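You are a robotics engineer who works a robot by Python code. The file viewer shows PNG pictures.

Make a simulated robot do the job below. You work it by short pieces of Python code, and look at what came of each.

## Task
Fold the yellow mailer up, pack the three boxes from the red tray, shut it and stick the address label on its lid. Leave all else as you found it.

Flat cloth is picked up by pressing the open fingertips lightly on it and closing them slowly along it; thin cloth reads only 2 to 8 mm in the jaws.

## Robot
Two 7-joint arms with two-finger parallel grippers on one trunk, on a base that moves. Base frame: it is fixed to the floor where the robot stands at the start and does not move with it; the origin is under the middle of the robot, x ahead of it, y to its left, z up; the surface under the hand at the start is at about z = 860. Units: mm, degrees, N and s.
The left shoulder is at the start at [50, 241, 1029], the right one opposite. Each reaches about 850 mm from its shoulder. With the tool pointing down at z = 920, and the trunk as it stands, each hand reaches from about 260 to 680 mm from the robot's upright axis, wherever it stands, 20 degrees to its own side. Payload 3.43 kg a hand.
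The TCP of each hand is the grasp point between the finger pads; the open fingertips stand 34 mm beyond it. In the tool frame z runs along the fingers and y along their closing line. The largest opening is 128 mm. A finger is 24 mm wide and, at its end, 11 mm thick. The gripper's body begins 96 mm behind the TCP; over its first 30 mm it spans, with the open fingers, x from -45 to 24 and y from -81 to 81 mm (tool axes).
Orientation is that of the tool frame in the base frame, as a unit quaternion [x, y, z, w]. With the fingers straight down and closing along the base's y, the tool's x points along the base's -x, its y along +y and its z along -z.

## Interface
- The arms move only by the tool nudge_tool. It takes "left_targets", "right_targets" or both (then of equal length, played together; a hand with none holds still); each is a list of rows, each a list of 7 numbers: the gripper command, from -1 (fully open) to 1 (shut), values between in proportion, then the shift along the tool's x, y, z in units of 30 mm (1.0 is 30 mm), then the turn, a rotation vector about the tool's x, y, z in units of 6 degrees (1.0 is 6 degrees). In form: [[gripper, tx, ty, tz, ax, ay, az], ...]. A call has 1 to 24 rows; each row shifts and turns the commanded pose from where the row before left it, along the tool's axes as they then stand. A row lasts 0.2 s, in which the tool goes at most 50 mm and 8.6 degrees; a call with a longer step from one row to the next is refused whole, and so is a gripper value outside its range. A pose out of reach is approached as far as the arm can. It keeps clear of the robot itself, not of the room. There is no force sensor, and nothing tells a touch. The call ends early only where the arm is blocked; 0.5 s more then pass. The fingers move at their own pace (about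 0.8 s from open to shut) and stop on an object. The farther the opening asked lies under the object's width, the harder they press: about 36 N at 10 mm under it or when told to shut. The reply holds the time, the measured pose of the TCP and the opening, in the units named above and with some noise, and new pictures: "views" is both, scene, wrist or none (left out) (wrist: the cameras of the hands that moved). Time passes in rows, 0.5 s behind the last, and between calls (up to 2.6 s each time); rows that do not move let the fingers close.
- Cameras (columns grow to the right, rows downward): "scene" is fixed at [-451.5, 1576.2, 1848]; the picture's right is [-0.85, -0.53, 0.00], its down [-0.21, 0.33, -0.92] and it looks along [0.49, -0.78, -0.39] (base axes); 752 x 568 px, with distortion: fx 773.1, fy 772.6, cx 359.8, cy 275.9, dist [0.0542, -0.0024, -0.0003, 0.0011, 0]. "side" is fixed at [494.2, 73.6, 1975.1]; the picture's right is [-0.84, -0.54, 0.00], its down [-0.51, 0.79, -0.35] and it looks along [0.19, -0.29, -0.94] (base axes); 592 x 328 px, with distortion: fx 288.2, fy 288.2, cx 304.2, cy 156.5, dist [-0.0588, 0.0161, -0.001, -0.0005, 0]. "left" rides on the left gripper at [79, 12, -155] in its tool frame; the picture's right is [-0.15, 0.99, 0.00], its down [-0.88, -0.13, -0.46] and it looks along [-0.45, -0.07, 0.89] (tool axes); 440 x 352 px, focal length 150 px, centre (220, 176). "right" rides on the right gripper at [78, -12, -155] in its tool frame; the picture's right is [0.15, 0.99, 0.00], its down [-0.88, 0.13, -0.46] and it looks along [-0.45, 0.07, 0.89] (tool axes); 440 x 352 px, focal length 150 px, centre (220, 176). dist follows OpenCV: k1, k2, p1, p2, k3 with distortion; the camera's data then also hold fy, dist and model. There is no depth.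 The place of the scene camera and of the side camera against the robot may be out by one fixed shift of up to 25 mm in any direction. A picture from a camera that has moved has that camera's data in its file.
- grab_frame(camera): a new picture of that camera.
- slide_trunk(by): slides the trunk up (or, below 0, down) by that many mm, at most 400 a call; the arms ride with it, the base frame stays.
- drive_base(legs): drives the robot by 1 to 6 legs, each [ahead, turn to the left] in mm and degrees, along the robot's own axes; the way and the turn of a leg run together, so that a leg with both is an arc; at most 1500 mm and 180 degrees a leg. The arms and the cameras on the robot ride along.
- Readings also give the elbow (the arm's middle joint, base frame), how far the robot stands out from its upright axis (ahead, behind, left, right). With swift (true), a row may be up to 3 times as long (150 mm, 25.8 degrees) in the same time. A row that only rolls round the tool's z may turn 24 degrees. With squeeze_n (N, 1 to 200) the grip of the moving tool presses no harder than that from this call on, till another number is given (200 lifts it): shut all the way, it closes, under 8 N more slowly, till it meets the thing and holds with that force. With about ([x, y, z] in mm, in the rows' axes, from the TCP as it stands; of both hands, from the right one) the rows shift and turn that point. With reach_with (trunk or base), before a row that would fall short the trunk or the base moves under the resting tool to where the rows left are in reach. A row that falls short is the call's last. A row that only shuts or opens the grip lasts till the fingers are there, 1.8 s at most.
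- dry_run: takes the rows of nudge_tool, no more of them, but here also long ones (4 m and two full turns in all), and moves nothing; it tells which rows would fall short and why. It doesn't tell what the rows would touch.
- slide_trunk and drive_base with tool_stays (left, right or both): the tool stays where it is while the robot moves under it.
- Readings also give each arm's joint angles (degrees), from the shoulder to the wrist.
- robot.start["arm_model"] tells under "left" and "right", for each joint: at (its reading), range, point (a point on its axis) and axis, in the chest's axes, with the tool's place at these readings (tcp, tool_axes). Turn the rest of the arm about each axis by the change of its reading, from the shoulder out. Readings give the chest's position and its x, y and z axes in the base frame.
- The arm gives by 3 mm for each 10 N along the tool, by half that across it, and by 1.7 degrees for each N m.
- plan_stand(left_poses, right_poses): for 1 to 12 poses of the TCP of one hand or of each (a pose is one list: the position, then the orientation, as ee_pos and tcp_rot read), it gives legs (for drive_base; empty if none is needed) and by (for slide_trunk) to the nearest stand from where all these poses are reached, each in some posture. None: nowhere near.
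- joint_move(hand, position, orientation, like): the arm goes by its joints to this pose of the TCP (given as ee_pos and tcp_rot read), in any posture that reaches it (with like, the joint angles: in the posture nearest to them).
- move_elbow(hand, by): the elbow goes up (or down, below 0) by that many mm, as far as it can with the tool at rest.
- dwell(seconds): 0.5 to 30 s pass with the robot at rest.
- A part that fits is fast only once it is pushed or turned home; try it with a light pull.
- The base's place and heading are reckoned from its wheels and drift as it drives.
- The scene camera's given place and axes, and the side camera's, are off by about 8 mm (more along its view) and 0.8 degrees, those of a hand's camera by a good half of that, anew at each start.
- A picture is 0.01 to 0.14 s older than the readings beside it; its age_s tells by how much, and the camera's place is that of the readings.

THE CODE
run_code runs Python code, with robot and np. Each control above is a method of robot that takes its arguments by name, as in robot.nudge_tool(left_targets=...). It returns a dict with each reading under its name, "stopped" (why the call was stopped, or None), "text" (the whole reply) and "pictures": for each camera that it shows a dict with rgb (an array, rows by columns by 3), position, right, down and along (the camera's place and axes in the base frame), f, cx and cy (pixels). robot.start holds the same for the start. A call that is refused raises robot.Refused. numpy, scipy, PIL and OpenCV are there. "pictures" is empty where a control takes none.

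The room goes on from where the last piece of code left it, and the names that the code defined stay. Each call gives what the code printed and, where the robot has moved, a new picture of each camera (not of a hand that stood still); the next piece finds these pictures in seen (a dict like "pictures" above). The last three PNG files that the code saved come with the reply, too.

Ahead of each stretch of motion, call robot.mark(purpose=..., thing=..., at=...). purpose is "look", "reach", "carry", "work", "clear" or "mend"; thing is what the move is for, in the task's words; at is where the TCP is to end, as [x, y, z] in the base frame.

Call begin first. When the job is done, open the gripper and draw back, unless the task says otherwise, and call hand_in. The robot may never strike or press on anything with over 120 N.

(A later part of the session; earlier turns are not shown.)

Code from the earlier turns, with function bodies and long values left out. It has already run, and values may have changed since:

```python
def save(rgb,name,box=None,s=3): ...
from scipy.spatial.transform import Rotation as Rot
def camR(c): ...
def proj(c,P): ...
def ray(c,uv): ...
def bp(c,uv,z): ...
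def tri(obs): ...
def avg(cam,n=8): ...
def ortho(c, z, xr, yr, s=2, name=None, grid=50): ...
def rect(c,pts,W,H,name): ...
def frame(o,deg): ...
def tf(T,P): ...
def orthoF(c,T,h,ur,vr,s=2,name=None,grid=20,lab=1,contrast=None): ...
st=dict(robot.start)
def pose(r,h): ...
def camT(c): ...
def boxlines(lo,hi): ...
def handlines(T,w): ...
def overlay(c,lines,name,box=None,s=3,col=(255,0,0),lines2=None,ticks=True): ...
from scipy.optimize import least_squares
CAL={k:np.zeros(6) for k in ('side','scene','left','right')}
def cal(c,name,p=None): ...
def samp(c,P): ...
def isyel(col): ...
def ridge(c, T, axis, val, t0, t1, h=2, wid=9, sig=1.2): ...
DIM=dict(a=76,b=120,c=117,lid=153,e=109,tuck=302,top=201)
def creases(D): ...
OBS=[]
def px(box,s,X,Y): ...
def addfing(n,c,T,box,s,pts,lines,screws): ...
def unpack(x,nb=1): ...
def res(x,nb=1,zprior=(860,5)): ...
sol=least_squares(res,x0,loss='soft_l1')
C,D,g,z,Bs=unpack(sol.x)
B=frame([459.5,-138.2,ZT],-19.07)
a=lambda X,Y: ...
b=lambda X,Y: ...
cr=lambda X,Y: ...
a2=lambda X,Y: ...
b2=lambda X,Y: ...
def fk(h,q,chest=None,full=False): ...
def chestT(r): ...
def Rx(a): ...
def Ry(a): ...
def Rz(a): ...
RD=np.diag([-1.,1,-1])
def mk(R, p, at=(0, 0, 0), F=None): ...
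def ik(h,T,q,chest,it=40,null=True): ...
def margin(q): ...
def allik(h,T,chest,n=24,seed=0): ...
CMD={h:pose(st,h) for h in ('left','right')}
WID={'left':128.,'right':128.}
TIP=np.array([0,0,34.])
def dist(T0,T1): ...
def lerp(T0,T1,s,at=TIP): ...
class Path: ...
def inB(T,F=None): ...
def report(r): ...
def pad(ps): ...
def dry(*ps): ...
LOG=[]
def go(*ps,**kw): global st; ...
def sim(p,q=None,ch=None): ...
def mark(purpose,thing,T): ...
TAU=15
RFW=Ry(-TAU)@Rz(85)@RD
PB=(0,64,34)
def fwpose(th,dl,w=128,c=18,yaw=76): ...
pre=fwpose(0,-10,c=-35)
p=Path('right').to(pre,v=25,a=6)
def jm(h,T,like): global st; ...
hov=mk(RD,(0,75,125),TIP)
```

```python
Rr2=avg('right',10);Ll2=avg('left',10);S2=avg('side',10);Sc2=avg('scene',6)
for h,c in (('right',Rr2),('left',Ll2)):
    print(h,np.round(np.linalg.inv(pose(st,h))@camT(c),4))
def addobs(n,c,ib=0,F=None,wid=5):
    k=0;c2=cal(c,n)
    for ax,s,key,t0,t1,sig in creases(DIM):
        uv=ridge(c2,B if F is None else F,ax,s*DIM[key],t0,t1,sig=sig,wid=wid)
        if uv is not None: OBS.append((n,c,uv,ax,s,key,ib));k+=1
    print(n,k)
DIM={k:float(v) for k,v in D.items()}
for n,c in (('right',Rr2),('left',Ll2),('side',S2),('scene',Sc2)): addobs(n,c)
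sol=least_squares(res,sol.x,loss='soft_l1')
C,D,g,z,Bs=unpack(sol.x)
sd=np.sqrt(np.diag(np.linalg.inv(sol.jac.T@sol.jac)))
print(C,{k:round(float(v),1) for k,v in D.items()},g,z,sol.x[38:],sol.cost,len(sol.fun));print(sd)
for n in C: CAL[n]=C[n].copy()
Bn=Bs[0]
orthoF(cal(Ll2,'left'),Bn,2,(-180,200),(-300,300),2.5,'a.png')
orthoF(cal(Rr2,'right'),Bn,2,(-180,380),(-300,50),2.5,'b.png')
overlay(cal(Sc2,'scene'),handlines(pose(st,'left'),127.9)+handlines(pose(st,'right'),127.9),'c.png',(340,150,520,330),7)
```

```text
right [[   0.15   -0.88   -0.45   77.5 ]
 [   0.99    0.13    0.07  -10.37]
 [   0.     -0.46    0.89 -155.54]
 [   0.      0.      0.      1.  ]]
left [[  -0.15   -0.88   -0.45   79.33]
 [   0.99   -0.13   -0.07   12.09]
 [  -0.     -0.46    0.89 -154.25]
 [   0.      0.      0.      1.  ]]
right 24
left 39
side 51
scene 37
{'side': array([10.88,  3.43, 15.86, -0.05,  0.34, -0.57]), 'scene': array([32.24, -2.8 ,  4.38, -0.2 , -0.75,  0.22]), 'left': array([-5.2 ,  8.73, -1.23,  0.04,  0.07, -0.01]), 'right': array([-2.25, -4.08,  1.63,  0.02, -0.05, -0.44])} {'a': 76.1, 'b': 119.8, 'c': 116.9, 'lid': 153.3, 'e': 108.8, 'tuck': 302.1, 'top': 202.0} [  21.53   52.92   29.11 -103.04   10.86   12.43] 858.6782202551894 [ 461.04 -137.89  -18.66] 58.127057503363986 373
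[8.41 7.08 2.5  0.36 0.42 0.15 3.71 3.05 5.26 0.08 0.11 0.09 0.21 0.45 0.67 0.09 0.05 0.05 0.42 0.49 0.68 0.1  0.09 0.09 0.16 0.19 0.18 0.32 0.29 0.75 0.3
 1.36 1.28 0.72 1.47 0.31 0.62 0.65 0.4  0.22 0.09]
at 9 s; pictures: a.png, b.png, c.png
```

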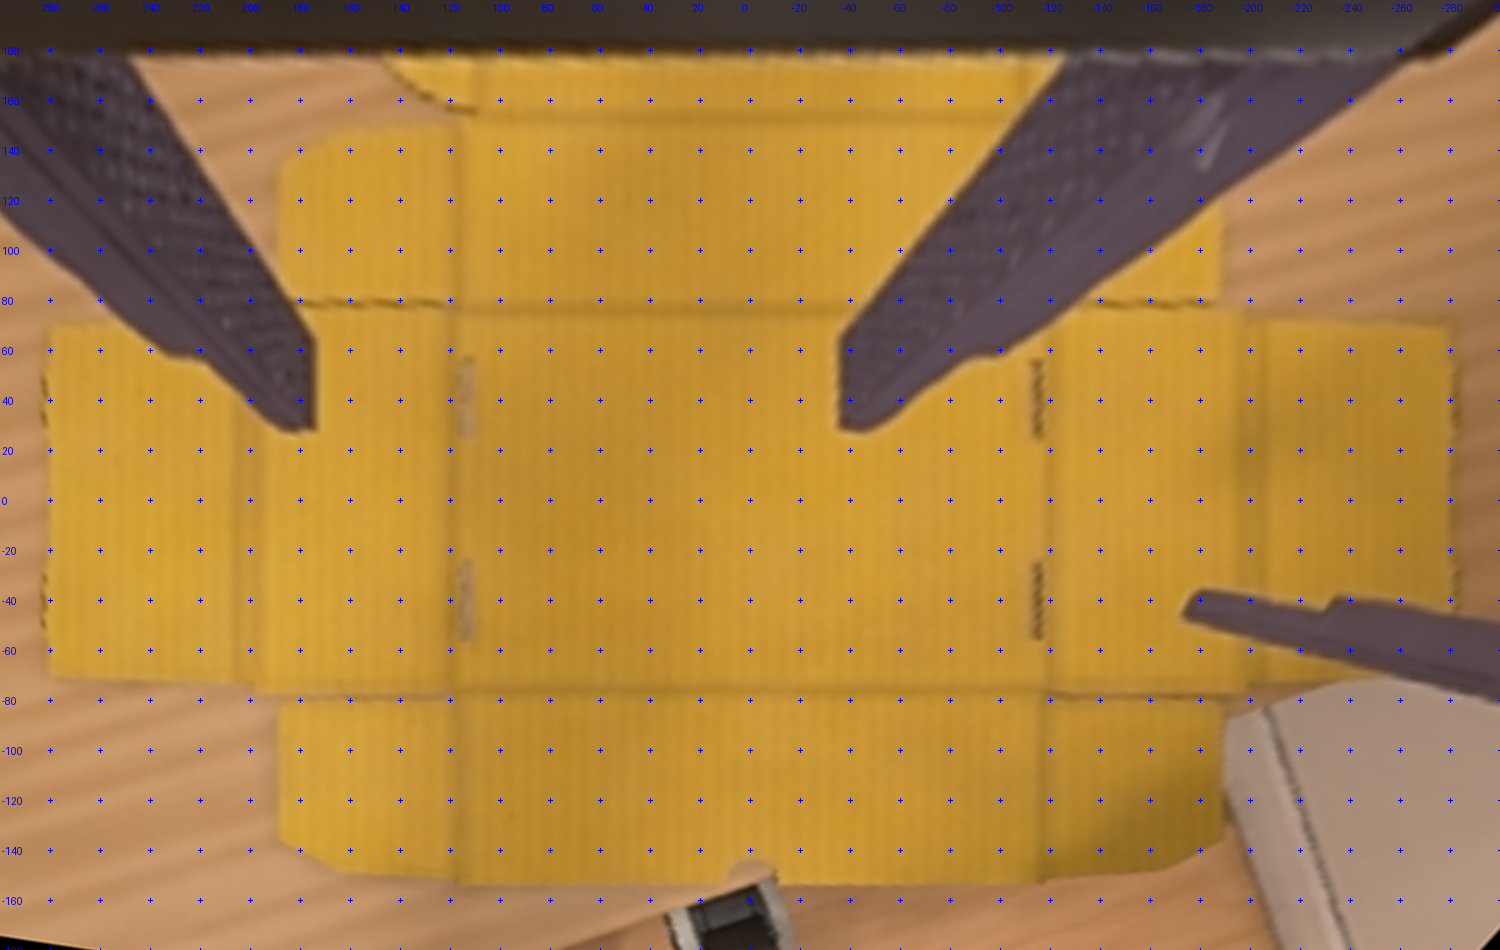

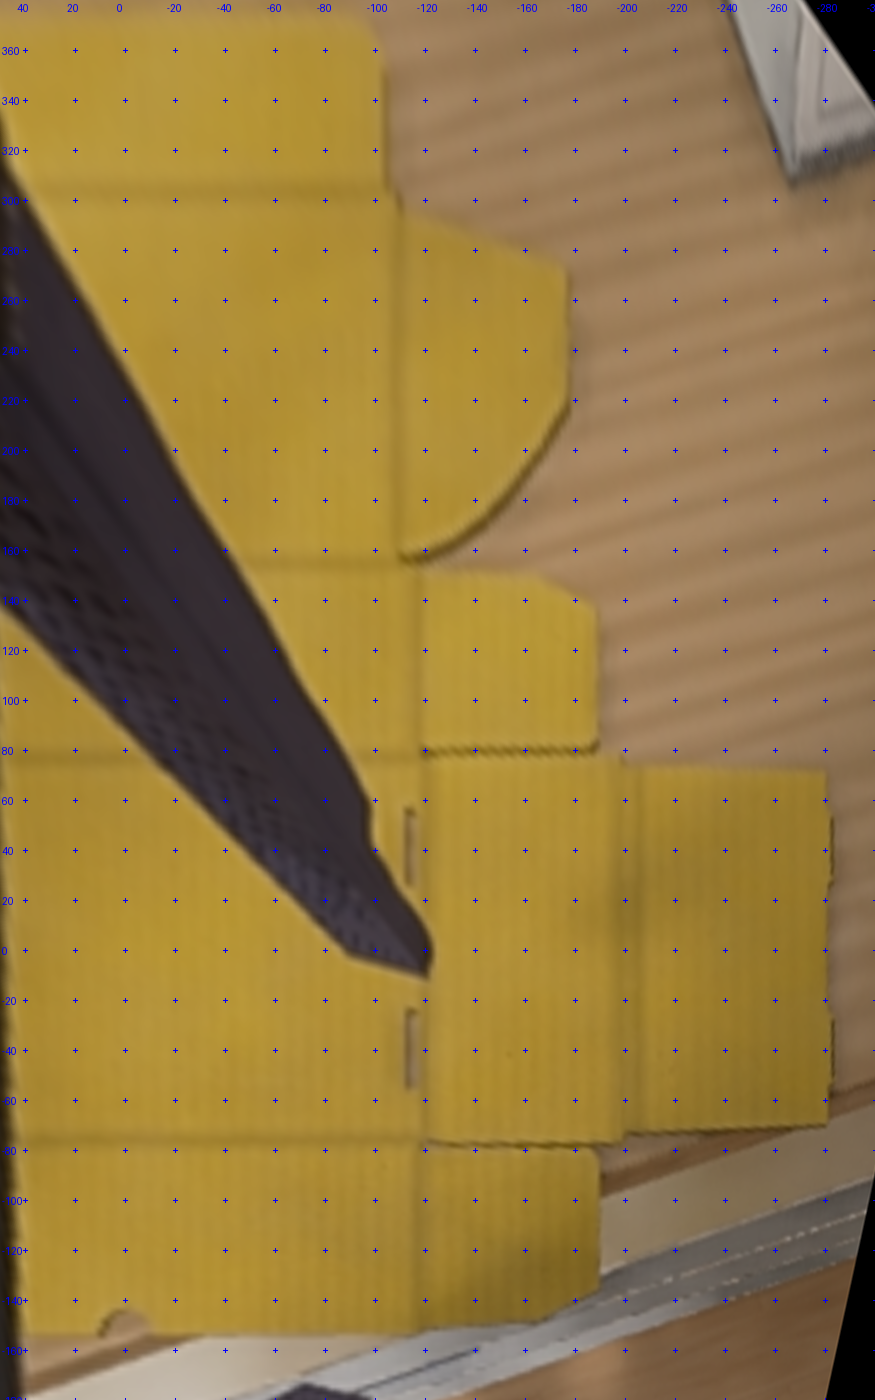

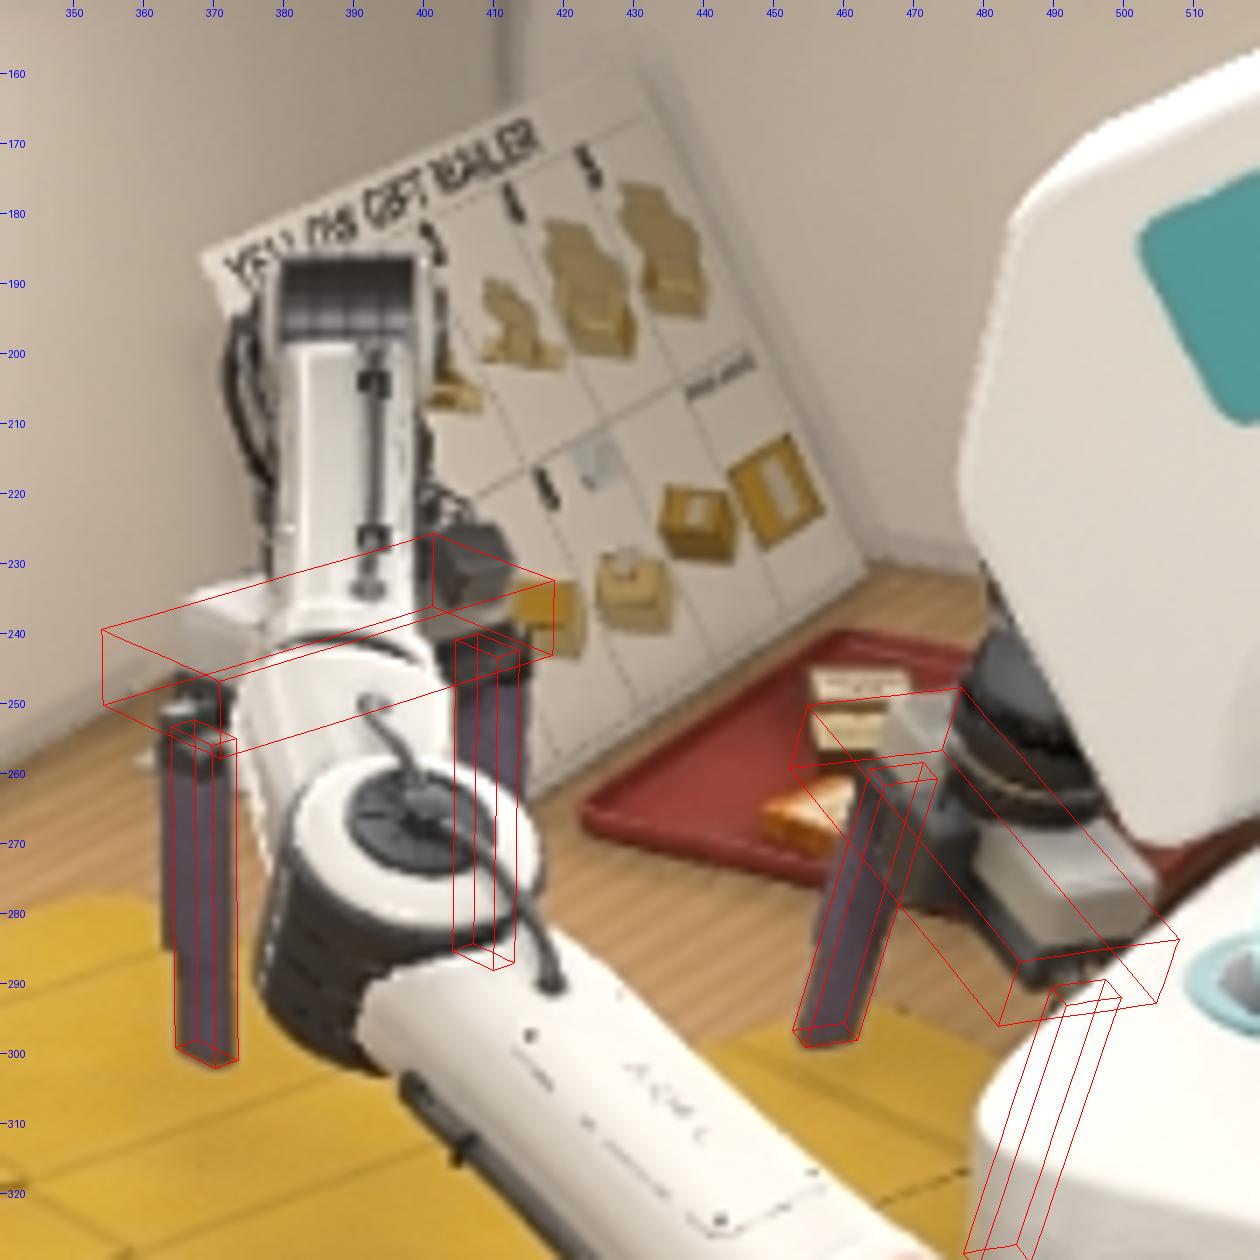

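```python
for i in range(3):
    c=robot.grab_frame(camera='right')['pictures']['right'];print(c['position'],c['along'].tolist())
for r in (robot.start,LOG[0],st):
    for h in ('left','right'):
        if h in r['pictures']: print(h,np.round(np.linalg.inv(pose(r,h))@camT(r['pictures'][h]),4)[:3,3])
for h,c in (('right',Rr2),('left',Ll2)):
    print(h,'cam in CMD',(np.linalg.inv(CMD[h])@camT(c))[:3,3],'fk',fk(h,st[h+'_joint angles'],chestT(st))[:3,3],'meas',st[h+'_ee_pos'],'cmd',CMD[h][:3,3])
B=Bn.copy();ZT=float(B[2,3])
def hinge(p,ax,deg):
    T=np.eye(4);T[:3,:3]=Rot.from_rotvec(np.radians(deg)*np.array(ax,float)).as_matrix();p=np.array(p,float);T[:3,3]=p-T[:3,:3]@p;return T
ANG=dict(f=0,b=0,lid=0,tuck=0,efL=0,efR=0,ebL=0,ebR=0,wL=0,wR=0,sL=0,sR=0,t1L=0,t2L=0,t1R=0,t2R=0)
H0=1.0
def panelsT(A):
    T={'floor':np.eye(4)}
    T['f']=hinge((-76,0,H0),(0,1,0),A['f']);T['b']=hinge((76,0,H0),(0,-1,0),A['b'])
    T['lid']=T['b']@hinge((153.3,0,H0),(0,-1,0),A['lid']);T['tuck']=T['lid']@hinge((302,0,H0),(0,-1,0),A['tuck'])
    for s,n in ((1,'L'),(-1,'R')):
        ax=(s,0,0)
        T['ef'+n]=T['f']@hinge((0,s*117,H0),ax,A['ef'+n]);T['eb'+n]=T['b']@hinge((0,s*117,H0),ax,A['eb'+n])
        T['w'+n]=T['lid']@hinge((0,s*108.8,H0),ax,A['w'+n])
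        T['s'+n]=hinge((0,s*120,H0),ax,A['s'+n]);T['t1'+n]=T['s'+n]@hinge((0,s*198,H0),ax,A['t1'+n]);T['t2'+n]=T['t1'+n]@hinge((0,s*205,H0),ax,A['t2'+n])
    return T
POLY={'floor':[(-76,-120),(-76,120),(76,120),(76,-120)],'f':[(-76,-117),(-153,-117),(-153,117),(-76,117)],'b':[(76,-117),(153,-117),(153,117),(76,117)],
 'lid':[(153.3,-109),(302,-109),(302,109),(153.3,109)],'tuck':[(302,-105),(358,-104),(370,-98),(375,-86),(375,86),(370,98),(358,104),(302,105)]}
for s,n in ((1,'L'),(-1,'R')):
    e=[(79,117),(79,189.5),(136,189.5),(148.5,165),(151,117)]
    POLY['ef'+n]=[(-u,s*v) for u,v in e];POLY['eb'+n]=[(u,s*v) for u,v in e]
    POLY['w'+n]=[(u,s*v) for u,v in [(155,109),(157,121),(170,141),(190,159),(218,178),(272,178),(296,109)]]
    POLY['s'+n]=[(u,s*v) for u,v in [(-76,120),(-76,198),(76,198),(76,120)]]
    POLY['t1'+n]=[(u,s*v) for u,v in [(-74,198),(-74,205),(74,205),(74,198)]]
    POLY['t2'+n]=[(u,s*v) for u,v in [(-73.5,205),(-70.5,280),(70.5,280),(73.5,205)]]
def boxmodel(A=None,F=None,only=None):
    A=ANG if A is None else {**ANG,**A};F=B if F is None else F;T=panelsT(A);L=[]
    for k,P in POLY.items():
        if only and k not in only: continue
        P=np.array([(*p,H0) for p in P+P[:1]],float);L.append(tf(F@T[k],P))
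    return L
def bpt(k,u,v,A=None,F=None): return tf((B if F is None else F)@panelsT({**ANG,**(A or {})})[k],[u,v,H0])
```

```text
[ 230.  -263.3 1089.3] [0.4253, 0.3319, -0.842]
[ 230.  -263.3 1089.3] [0.4253, 0.3319, -0.842]
[ 230.  -263.3 1089.3] [0.4253, 0.3319, -0.842]
left [  79.8   12.6 -155.5]
right [  75.6  -10.1 -155.6]
right cam in CMD [  77.51  -11.93 -157.49] fk [ 302.39 -205.38  942.64] meas [304.3, -207.2, 942.2] cmd [ 303.06 -205.93  939.89]
left cam in CMD [  78.39   12.49 -155.4 ] fk [ 482.51  -66.02 1017.93] meas [484.5, -67.2, 1018.4] cmd [ 484.    -67.32 1017.5 ]
at 9 s; pictures: none, as the robot has not moved
```

```python
CMD['right'][:3,3]+=[0.6,-0.6,2.2]
hold=mk(RD,(0,65,-5),TIP)
mark('reach','yellow mailer floor and front wall',hold)
pl=Path('left').to(mk(RD,(0,65,14),TIP),w=60,v=25).to(hold,n=4)
pr=Path('right').to(fwpose(0,-5),n=8)
dry(pl,pr)
r=go(pl,pr);print(r['text'])
```

```text
9 rows: every row is in reach
t 11.5 stopped None chest [-1.6, -0.4, 1029.0] [-2.7, -3.0, 0.2]
left tipB [ 0.2 65.4  4.1] err(B) [0.1 0.3 9.1] rot [-0.  -0.2  0.2] w 59.6 q [102, -6, -88, 61, 100, -96, 49]
right tipB [ -97.6 -114.    -0.4] err(B) [-0.7  1.3  0.4] rot [0.3 0.2 0.1] w 127.9 q [114, 56, -92, 142, -83, 94, -152]
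clock: 11.5
left_ee_pos: [482.0, -76.0, 896.8]
left_tcp_rot: [0.164, 0.987, 0.0, 0.002]
left_gripper_width: 59.6
left_joint angles: [102.2, -5.6, -88.1, 61.0, 100.3, -96.2, 48.6]
left_elbow: [347.4, 191.9, 1095.4]
right_ee_pos: [323.2, -211.5, 890.9]
right_tcp_rot: [-0.474, 0.869, -0.105, 0.094]
right_gripper_width: 127.9
right_joint angles: [114.5, 56.1, -92.2, 142.3, -82.9, 94.5, -151.9]
right_elbow: [221.6, -484.9, 1106.8]
left joints allow a turn about the tool's z of: [220.0, -120.0]
right joints allow a turn about the tool's z of: [320.0, -20.0]
trunk travel left (down, up): [-200.0, 201.0]
robot x, y, heading: [-2.7, -3.0, 0.2]
stands out: [529.0, 280.0, 297.0, 546.0]
chest position: [-1.6, -0.4, 1029.0]
chest axes: [[1.0, 0.0, 0.0017], [0.0, 1.0, -0.0003], [-0.0017, 0.0003, 1.0]]
at 11 s; pictures: scene, right, left, side
```

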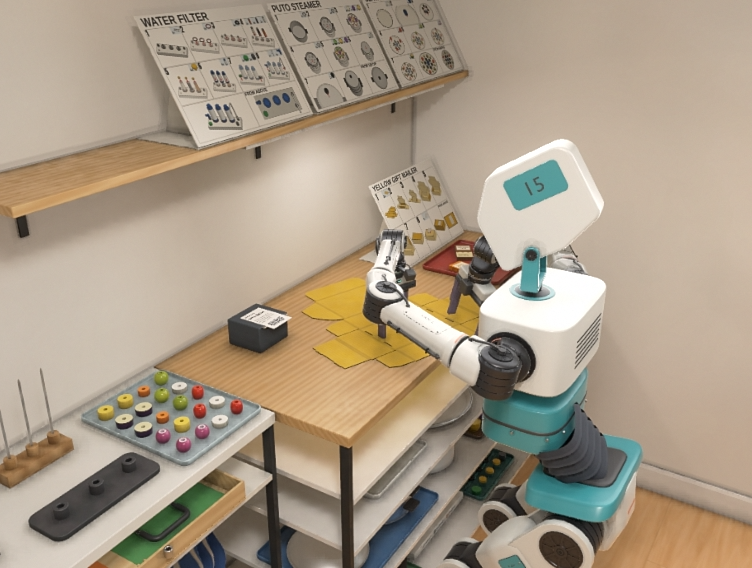

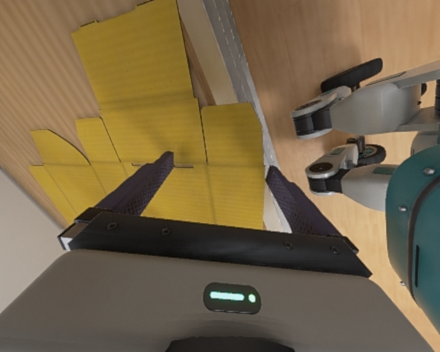

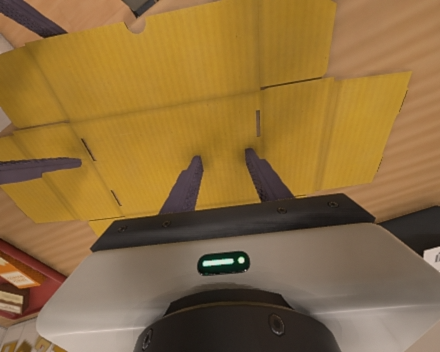

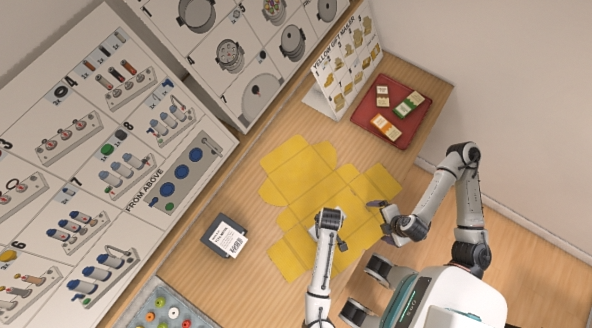

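```python
ZT+=1.0;B[2,3]=ZT
pr=Path('right').to(fwpose(0,1.0),n=1)
for th in (4,9,15,22,30,39,48,57,66,75,84,93,102,109,113): pr.to(fwpose(th,1.5))
mark('work','yellow mailer front wall',pr.last()[0])
r=go(pr)
def look(*names,n=4): return [cal(avg(k,n),k) for k in names]
def hl(h): return handlines(pose(st,h),st[h+'_gripper_width'])
def fl(h): return hl(h)[:24]
def roi(c,pts,m=12):
    uv=proj(c,np.concatenate(pts));uv=uv[np.isfinite(uv).all(1)];H,Wd=c['rgb'].shape[:2]
    return (max(0,uv[:,0].min()-m),max(0,uv[:,1].min()-m),min(Wd,uv[:,0].max()+m),min(H,uv[:,1].max()+m))
def show(cams,A=None,fingers=True,size=1100,model=True,F=None):
    for c,nm in zip(cams,'abc'):
        L=boxmodel(A,F);bx=roi(c,L);s=min(size/(bx[2]-bx[0]),size*.8/(bx[3]-bx[1]))
        overlay(c,L if model else [],nm+'.png',bx,s,lines2=(fl('left')+fl('right')) if fingers else None)
cams=look('left','right','side')
show(cams,dict(f=113),False)
```

```text
t 14.9 stopped None chest [-1.3, 1.0, 1029.6] [-2.7, -3.0, 0.2]
left tipB [ 1.6 63.   3.3] err(B) [ 1.4 -2.   9.3] rot [ 0.1 -0.4 -0.6] w 59.7 q [102, -6, -88, 61, 100, -96, 49]
right tipB [ -16.8 -130.7   87.2] err(B) [-1.6  0.2  0. ] rot [-0.7 -0.1 -0.2] w 127.9 q [123, 60, -89, 142, -95, 101, -143]
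at 15 s; pictures: scene, right, side, a.png, b.png, c.png
```

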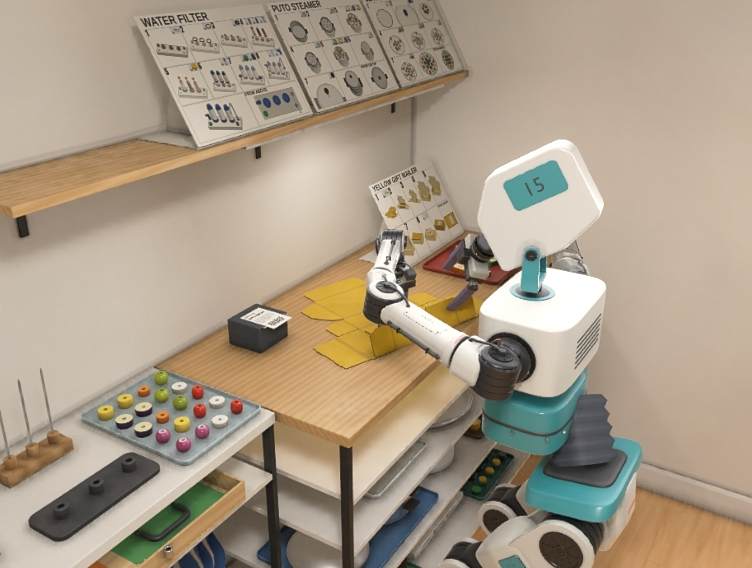

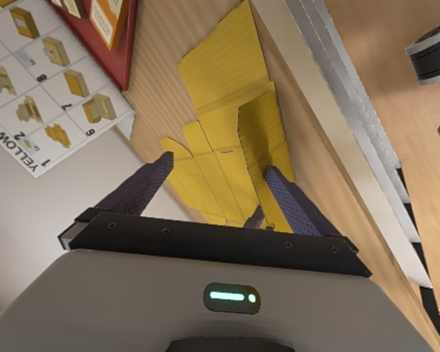

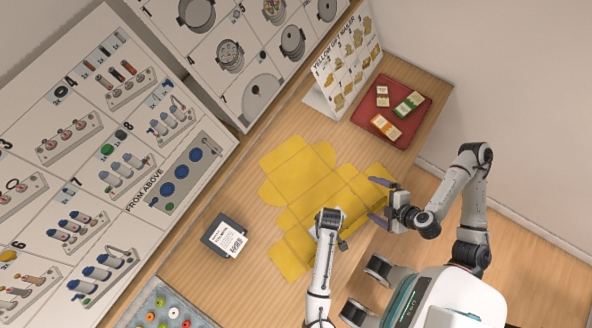

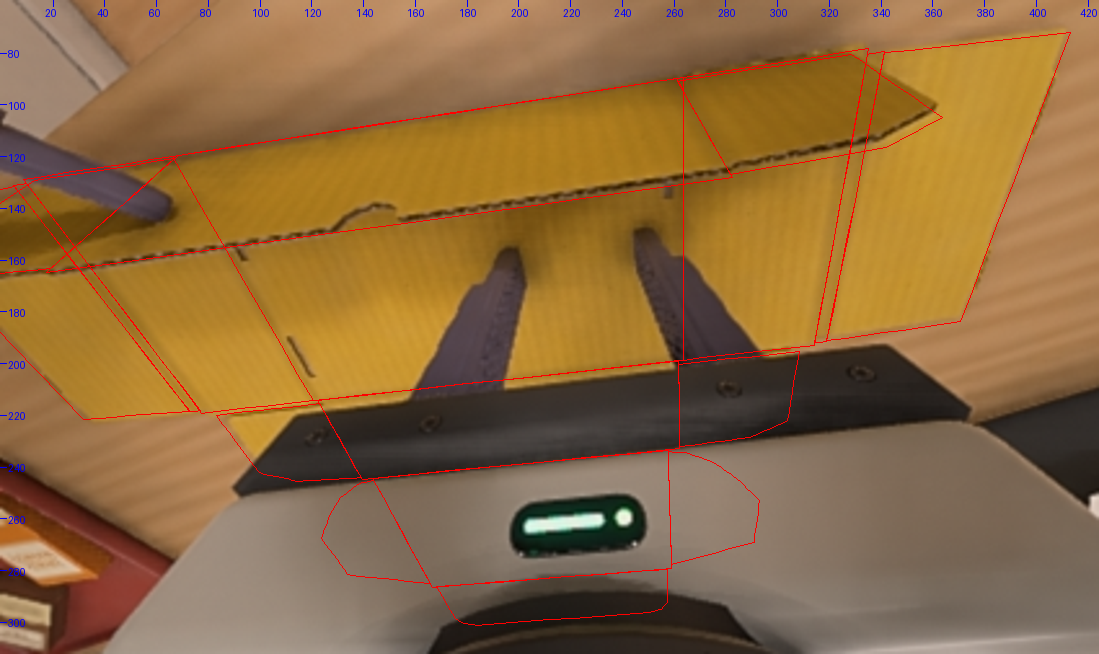

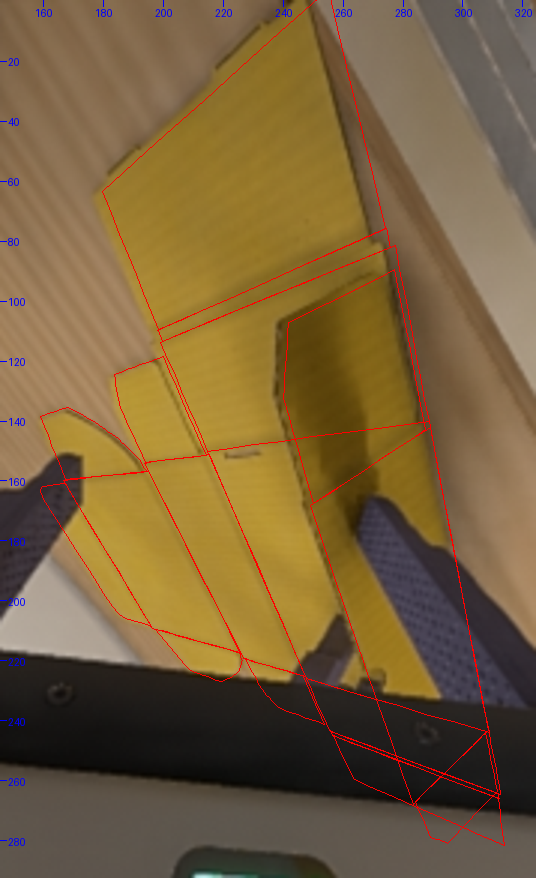

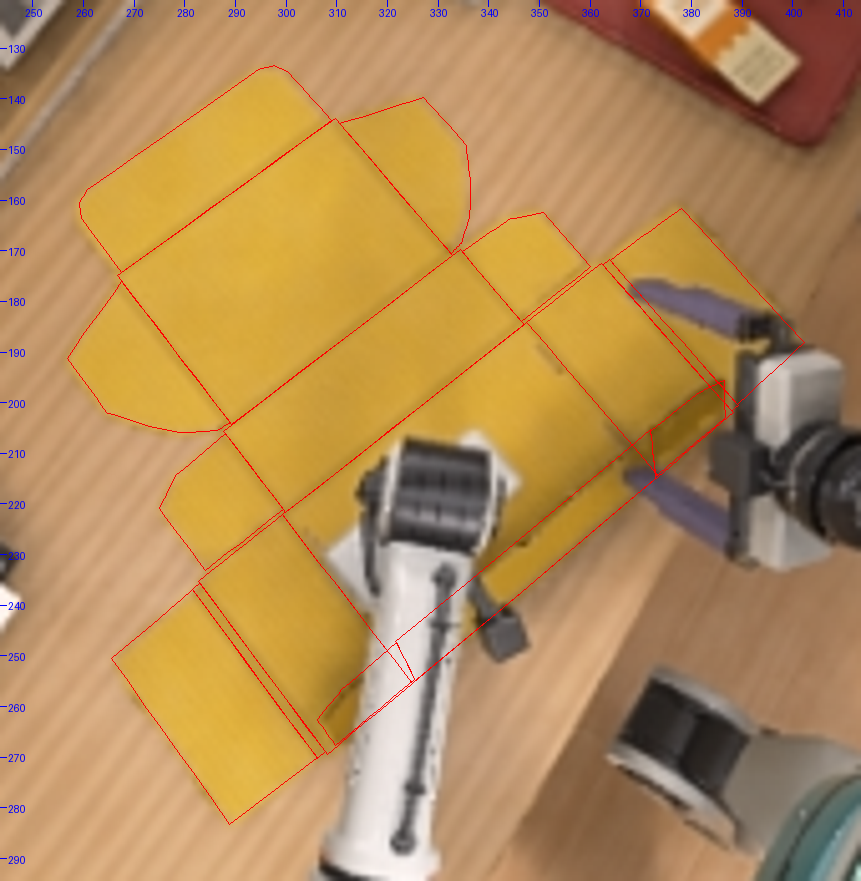

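```python
T0=CMD['right'];R0=inB(T0)[:3,:3]
back=mk(R0,(-104,-96,52),(-12,64,34))
mark('clear','yellow mailer front wall',back)
pr=Path('right').to(back,n=3)
r=go(pr)
cams=look('left','right','side')
show(cams,dict(f=90),False)
```

```text
t 15.6 stopped None chest [-1.2, 1.1, 1030.1] [-2.7, -3.0, 0.2]
left tipB [ 1.6 63.   3.4] err(B) [ 1.4 -2.   9.4] rot [ 0.1 -0.4 -0.6] w 59.7 q [102, -6, -88, 61, 100, -96, 49]
right tipB [ -29.2 -131.7   86.9] err(B) [36.9  7.4  4.7] rot [-0.4 -0.1  0.1] w 127.9 q [124, 59, -90, 144, -93, 101, -140]
at 16 s; pictures: scene, right, side, a.png, b.png, c.png
```

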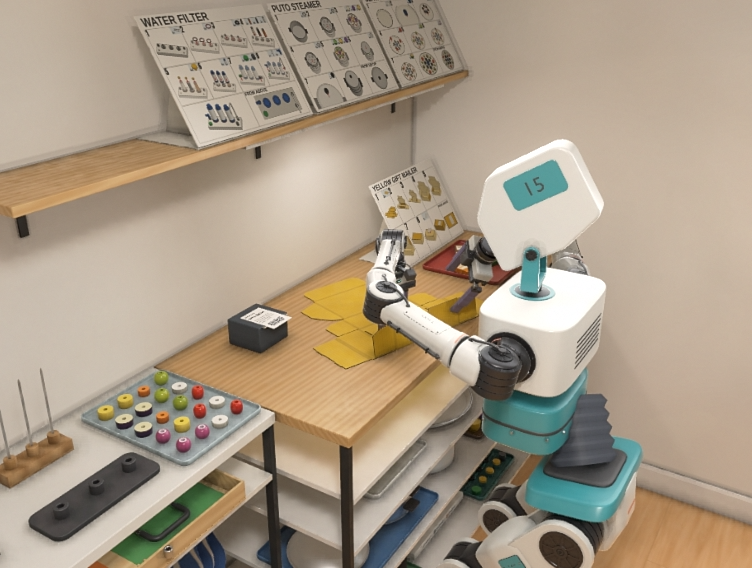

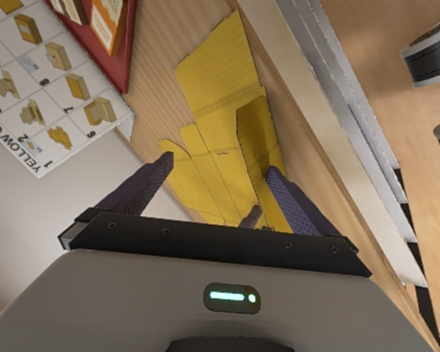

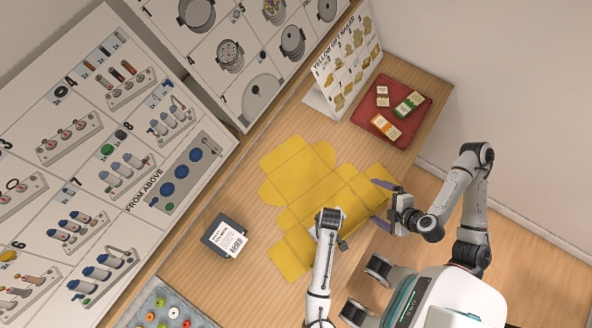

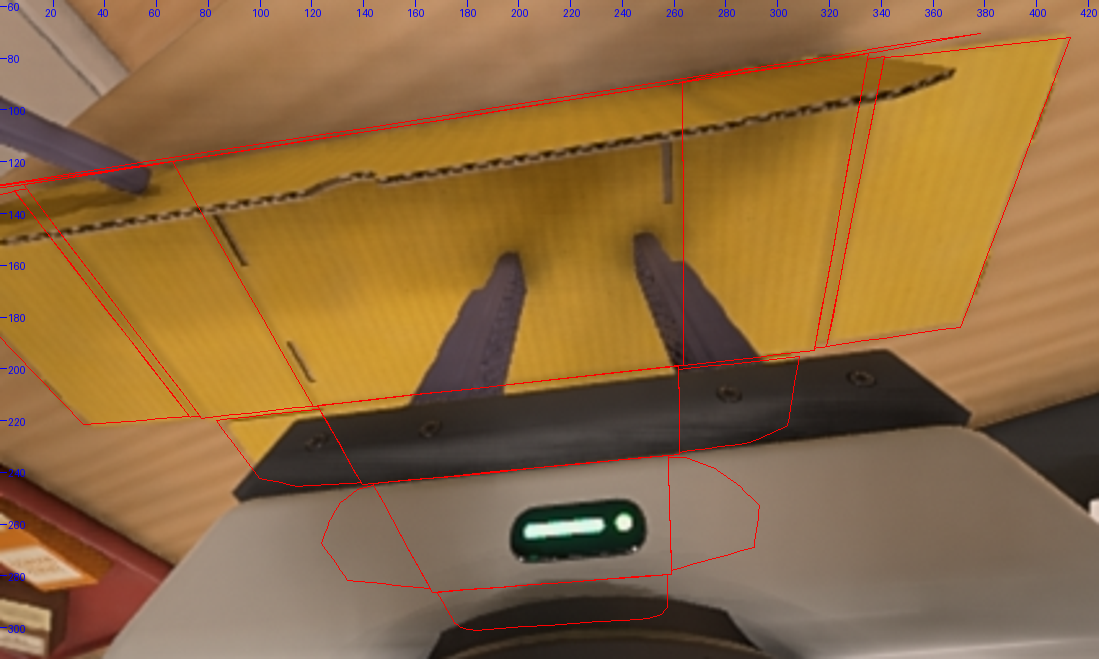

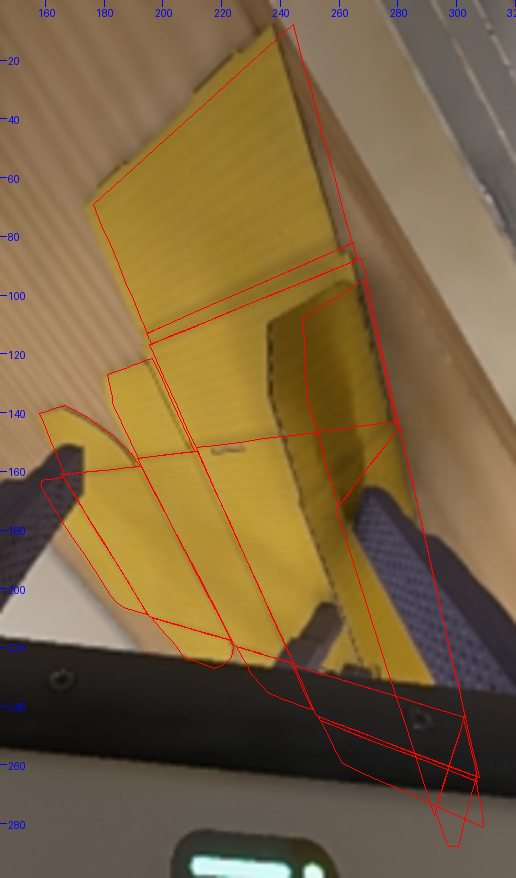

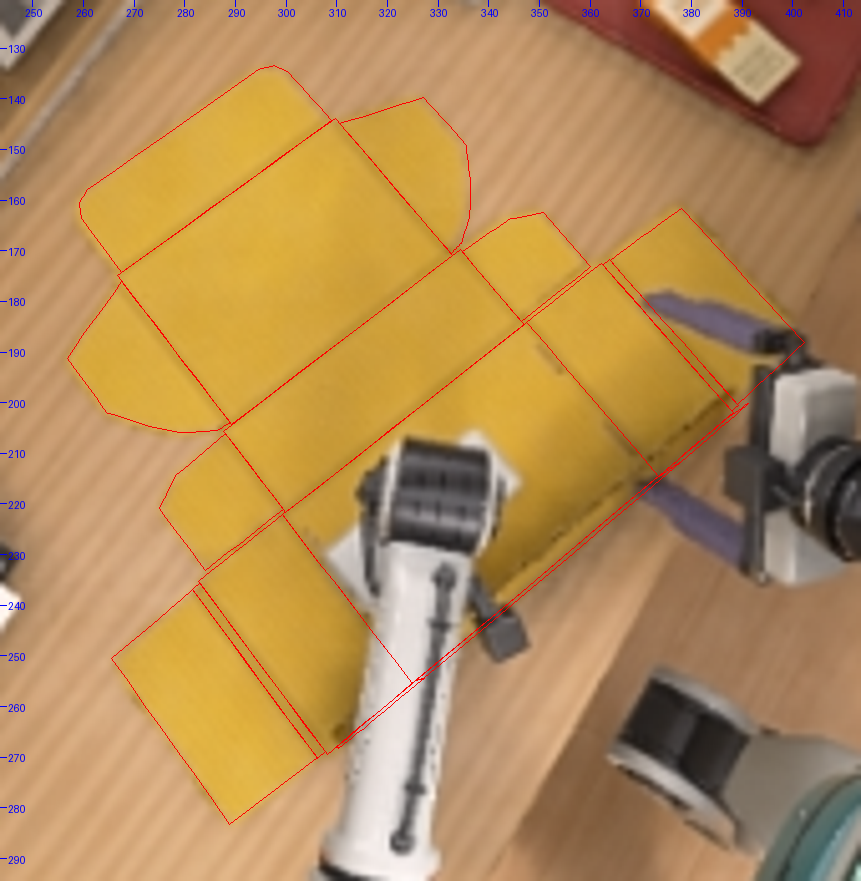

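```python
print(LOG[-1]['text'][:900])
def sync(h): CMD[h]=pose(st,h)
sync('right')
_go=go
def go(*ps,check=True,**kw):
    global st
    if check:
        r=dry(*ps)
        if 'every row is in reach' not in r['text']: print('NOT RUN');return None
    n=pad(ps);R={p.h:p.rows() for p in ps};k=int(np.ceil(n/24));sz=int(np.ceil(n/k))
    for i in range(0,n,sz):
        r=robot.nudge_tool(**{h+'_targets':R[h][i:i+sz] for h in R},**kw);st=r;LOG.append(r)
        for p in ps: CMD[p.h],WID[p.h]=p.P[min(i+sz,n)-1];CMD[p.h]=CMD[p.h].copy()
        ex=[l for l in r['text'].split('\n') if not l.startswith(('clock','left_','right_','left joints','right joints','trunk travel','robot x','stands out','chest '))]
        if ex: print('NOTE',ex)
        if r['stopped'] or any('short' in l for l in ex): print('STOP in chunk from',i,r['stopped']);break
    report(r);return r
back=mk(Ry(-18)@Rz(60)@RD,(-104,-105,50),(-12,64,34))
pr=Path('right').to(back,n=4);sim(pr);dry(pr)
print([np.round(tf(inB(T),[-12,-64,34])) for T,w in pr.P])
```

```text
clock: 15.6
left_ee_pos: [482.5, -78.6, 897.1]
left_tcp_rot: [0.157, 0.988, -0.001, 0.003]
left_gripper_width: 59.7
left_joint angles: [102.3, -5.7, -88.2, 60.9, 100.3, -96.2, 49.3]
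left_elbow: [349.4, 188.4, 1092.7]
right_ee_pos: [371.3, -246.7, 973.3]
right_tcp_rot: [-0.326, 0.887, -0.204, 0.257]
right_gripper_width: 127.9
right_joint angles: [124.5, 59.3, -89.5, 143.9, -93.0, 101.3, -139.7]
right_elbow: [195.8, -498.4, 1130.9]
right hand out of reach, approached as far as the arm can: row 1 (row 1: joint 4 at its end (1 is at the shoulder); short by 4.0 mm and 0.0 degrees)
right joints allow a turn about the tool's z of: [310.0, -30.0]
trunk travel left (down, up): [-200.0, 201.0]
robot x, y, heading: [-2.7, -3.0, 0.2]
stands out: [529.0, 280.0, 297.0, 555.0]
chest position: [-1.2, 1.1, 1030.1]
chest axes: [[1.0, 0.0, 0.0017], [0.0, 1.0, -0.0003], [-0.0017, 0.0003, 1.0]]
[(2, 0), (5, 0), (8, 0), (10, 0)] [ 126.   64.  -93.  134.  -76.  100. -152.]
4 rows: every row is in reach
[array([  15., -158.,  115.]), array([  11., -162.,  105.]), array([   6., -165.,   95.]), array([   1., -169.,   84.])]
at 16 s; pictures: scene, side
```

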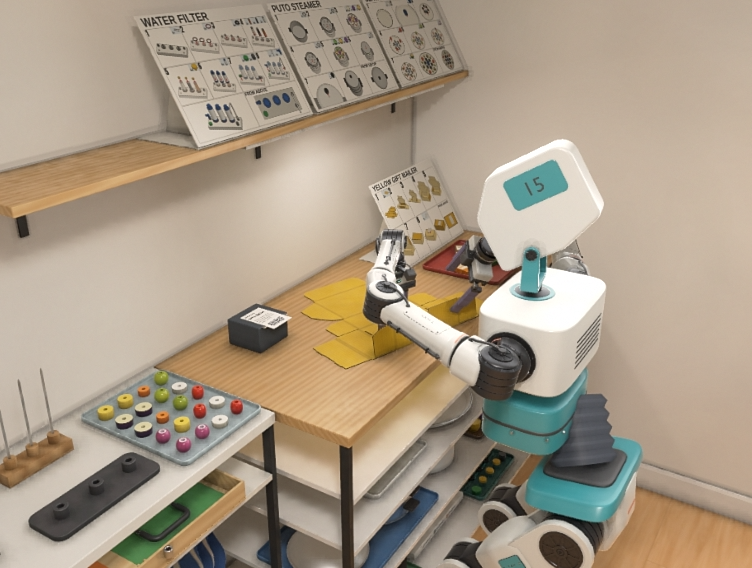

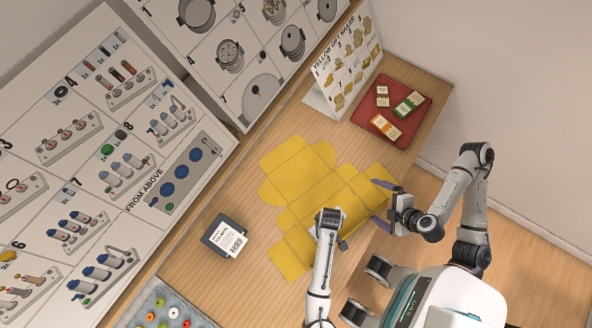

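```python
mark('clear','yellow mailer front wall',back)
r=go(pr)
cams=look('left','right','side')
show(cams,dict(f=90),False)
```

```text
4 rows: every row is in reach
t 16.7 stopped None chest [-1.0, 0.9, 1030.1] [-2.7, -3.0, 0.2]
left tipB [ 1.6 63.   3.3] err(B) [ 1.5 -1.9  9.3] rot [ 0.1 -0.2 -0.6] w 59.7 q [102, -6, -88, 61, 100, -96, 49]
right tipB [ -55.8 -146.5   65.2] err(B) [ 1.2  1.1 -0.1] rot [0.2 0.2 0.2] w 127.9 q [121, 63, -88, 133, -77, 102, -151]
at 17 s; pictures: scene, right, side, a.png, b.png, c.png
```

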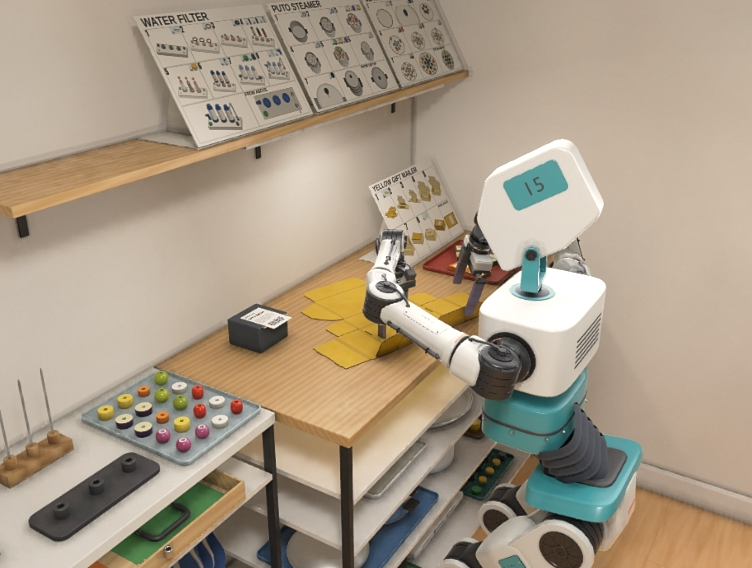

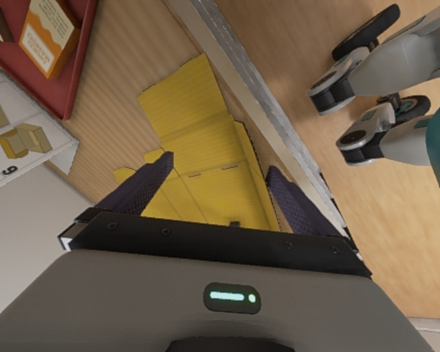

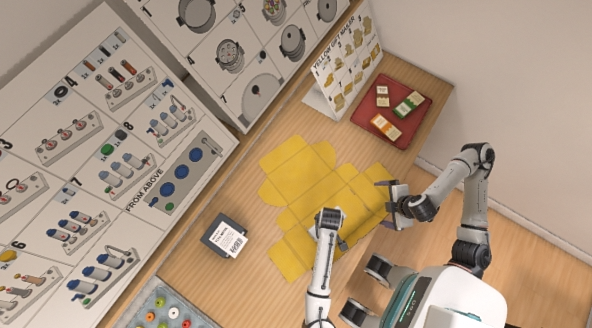

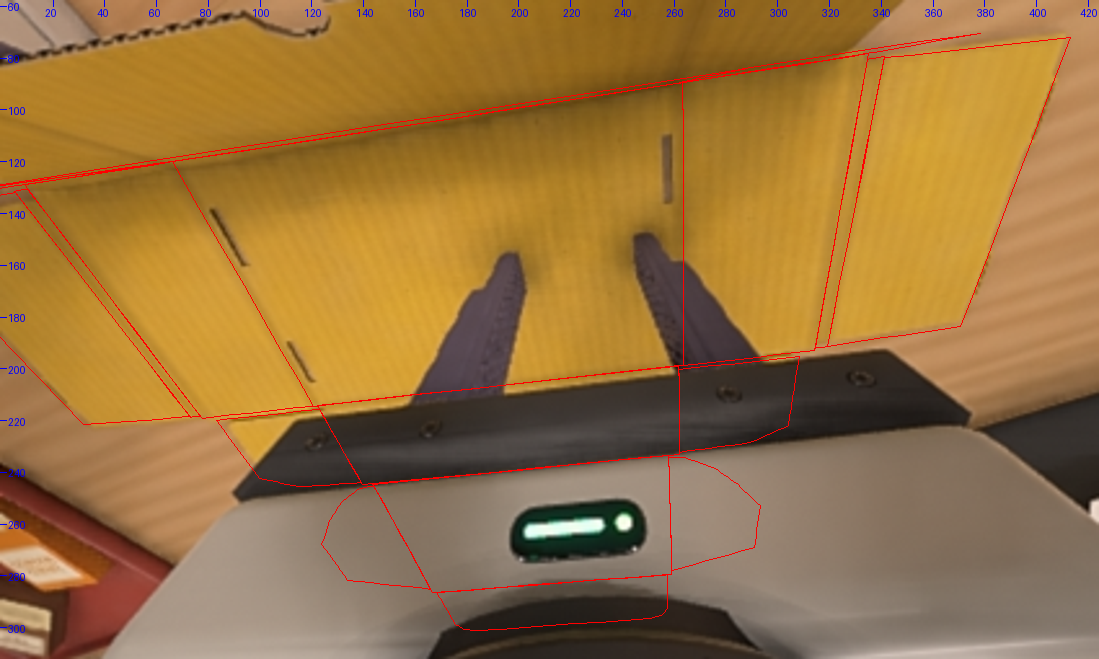

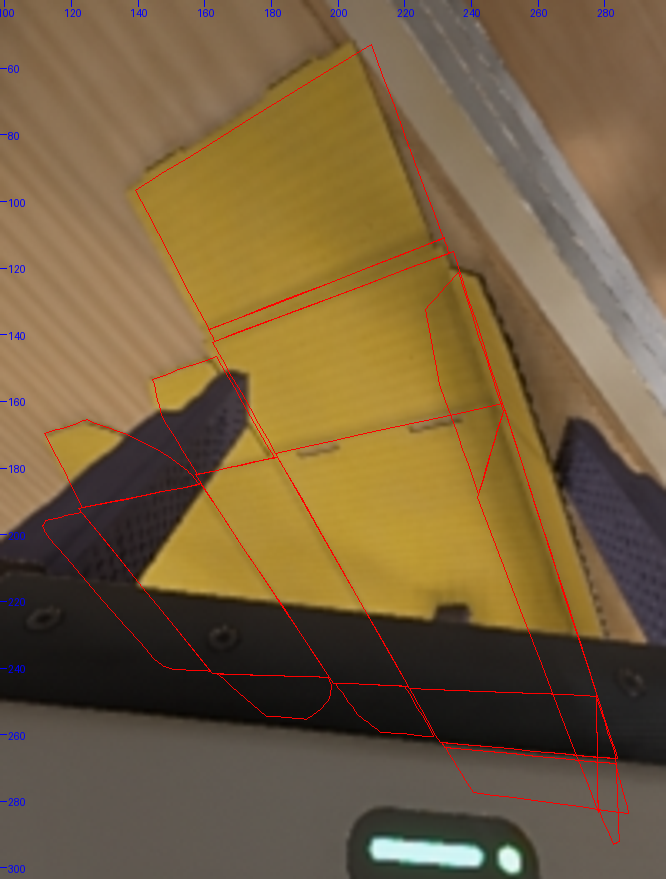

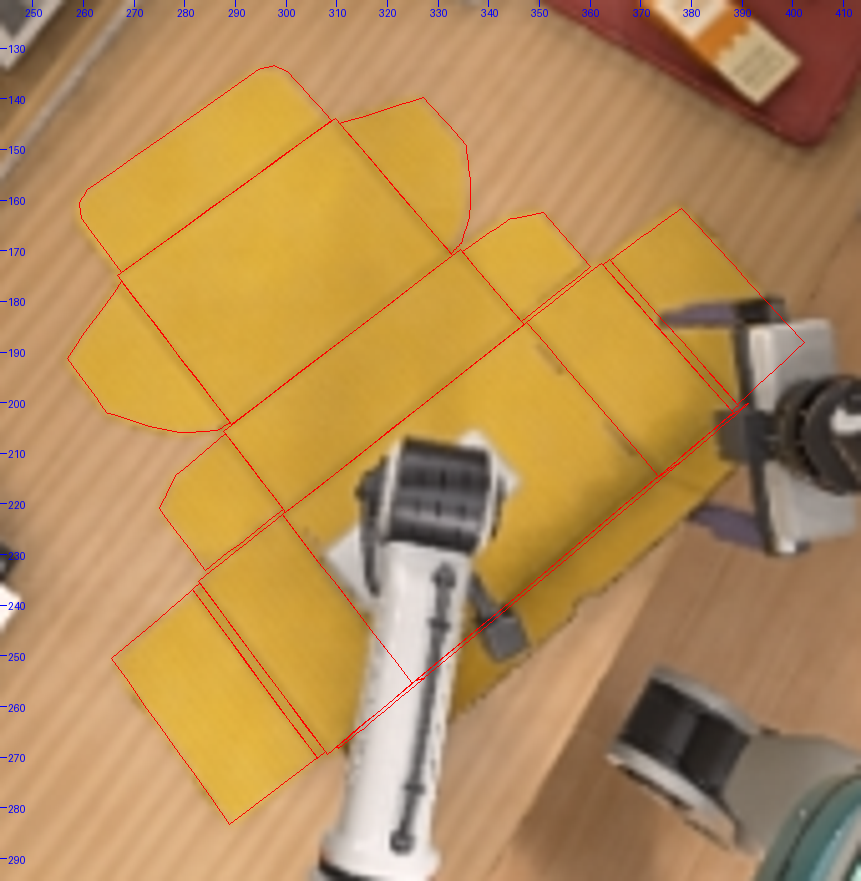

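```python
def fitB(cams,only=None,F=None,wid=6,verbose=True):
    F=B if F is None else F;O=[]
    for c in cams:
        for ax,s,key,t0,t1,sig in creases(DIM):
            if only and not only(ax,s,key,t0): continue
            uv=ridge(c,F,ax,s*DIM[key],t0,t1,sig=sig,wid=wid)
            if uv is not None: O.append((bp(c,uv,ZT+2),ax,s*DIM[key]))
    def f(x):
        Ti=np.linalg.inv(F@frame([x[0],x[1],0],x[2]));return np.array([tf(Ti,p)[ax]-v for p,ax,v in O]+list(x*0.01))
    s=least_squares(f,np.zeros(3),loss='soft_l1')
    if verbose: print('fitB',len(O),s.x,np.std(s.fun))
    return F@frame([s.x[0],s.x[1],0],s.x[2])
flat=lambda ax,s,key,t0: not(key=='a' and s<0) and not(key=='c' and t0<0)
for c in cams: fitB([c],flat)
B=fitB(cams,flat)
overlay(cams[0],boxmodel(dict(f=64),only=['f','efL','efR','floor']),'a.png',(0,0,440,200),3.3,lines2=fl('right'))
overlay(cams[1],boxmodel(dict(f=64),only=['f','efL','efR','floor']),'b.png',(200,100,320,240),8,lines2=fl('right'))
```

```text
fitB 13 [-0.02  1.31  0.67] 2.4926819211075246
fitB 18 [ 0.99 -3.03  0.81] 0.5170646980036162
fitB 45 [ 1.43 -0.36  0.8 ] 0.300801494536032
fitB 76 [ 1.29 -0.67  0.85] 1.4863819482274891
at 17 s; pictures: a.png, b.png
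```

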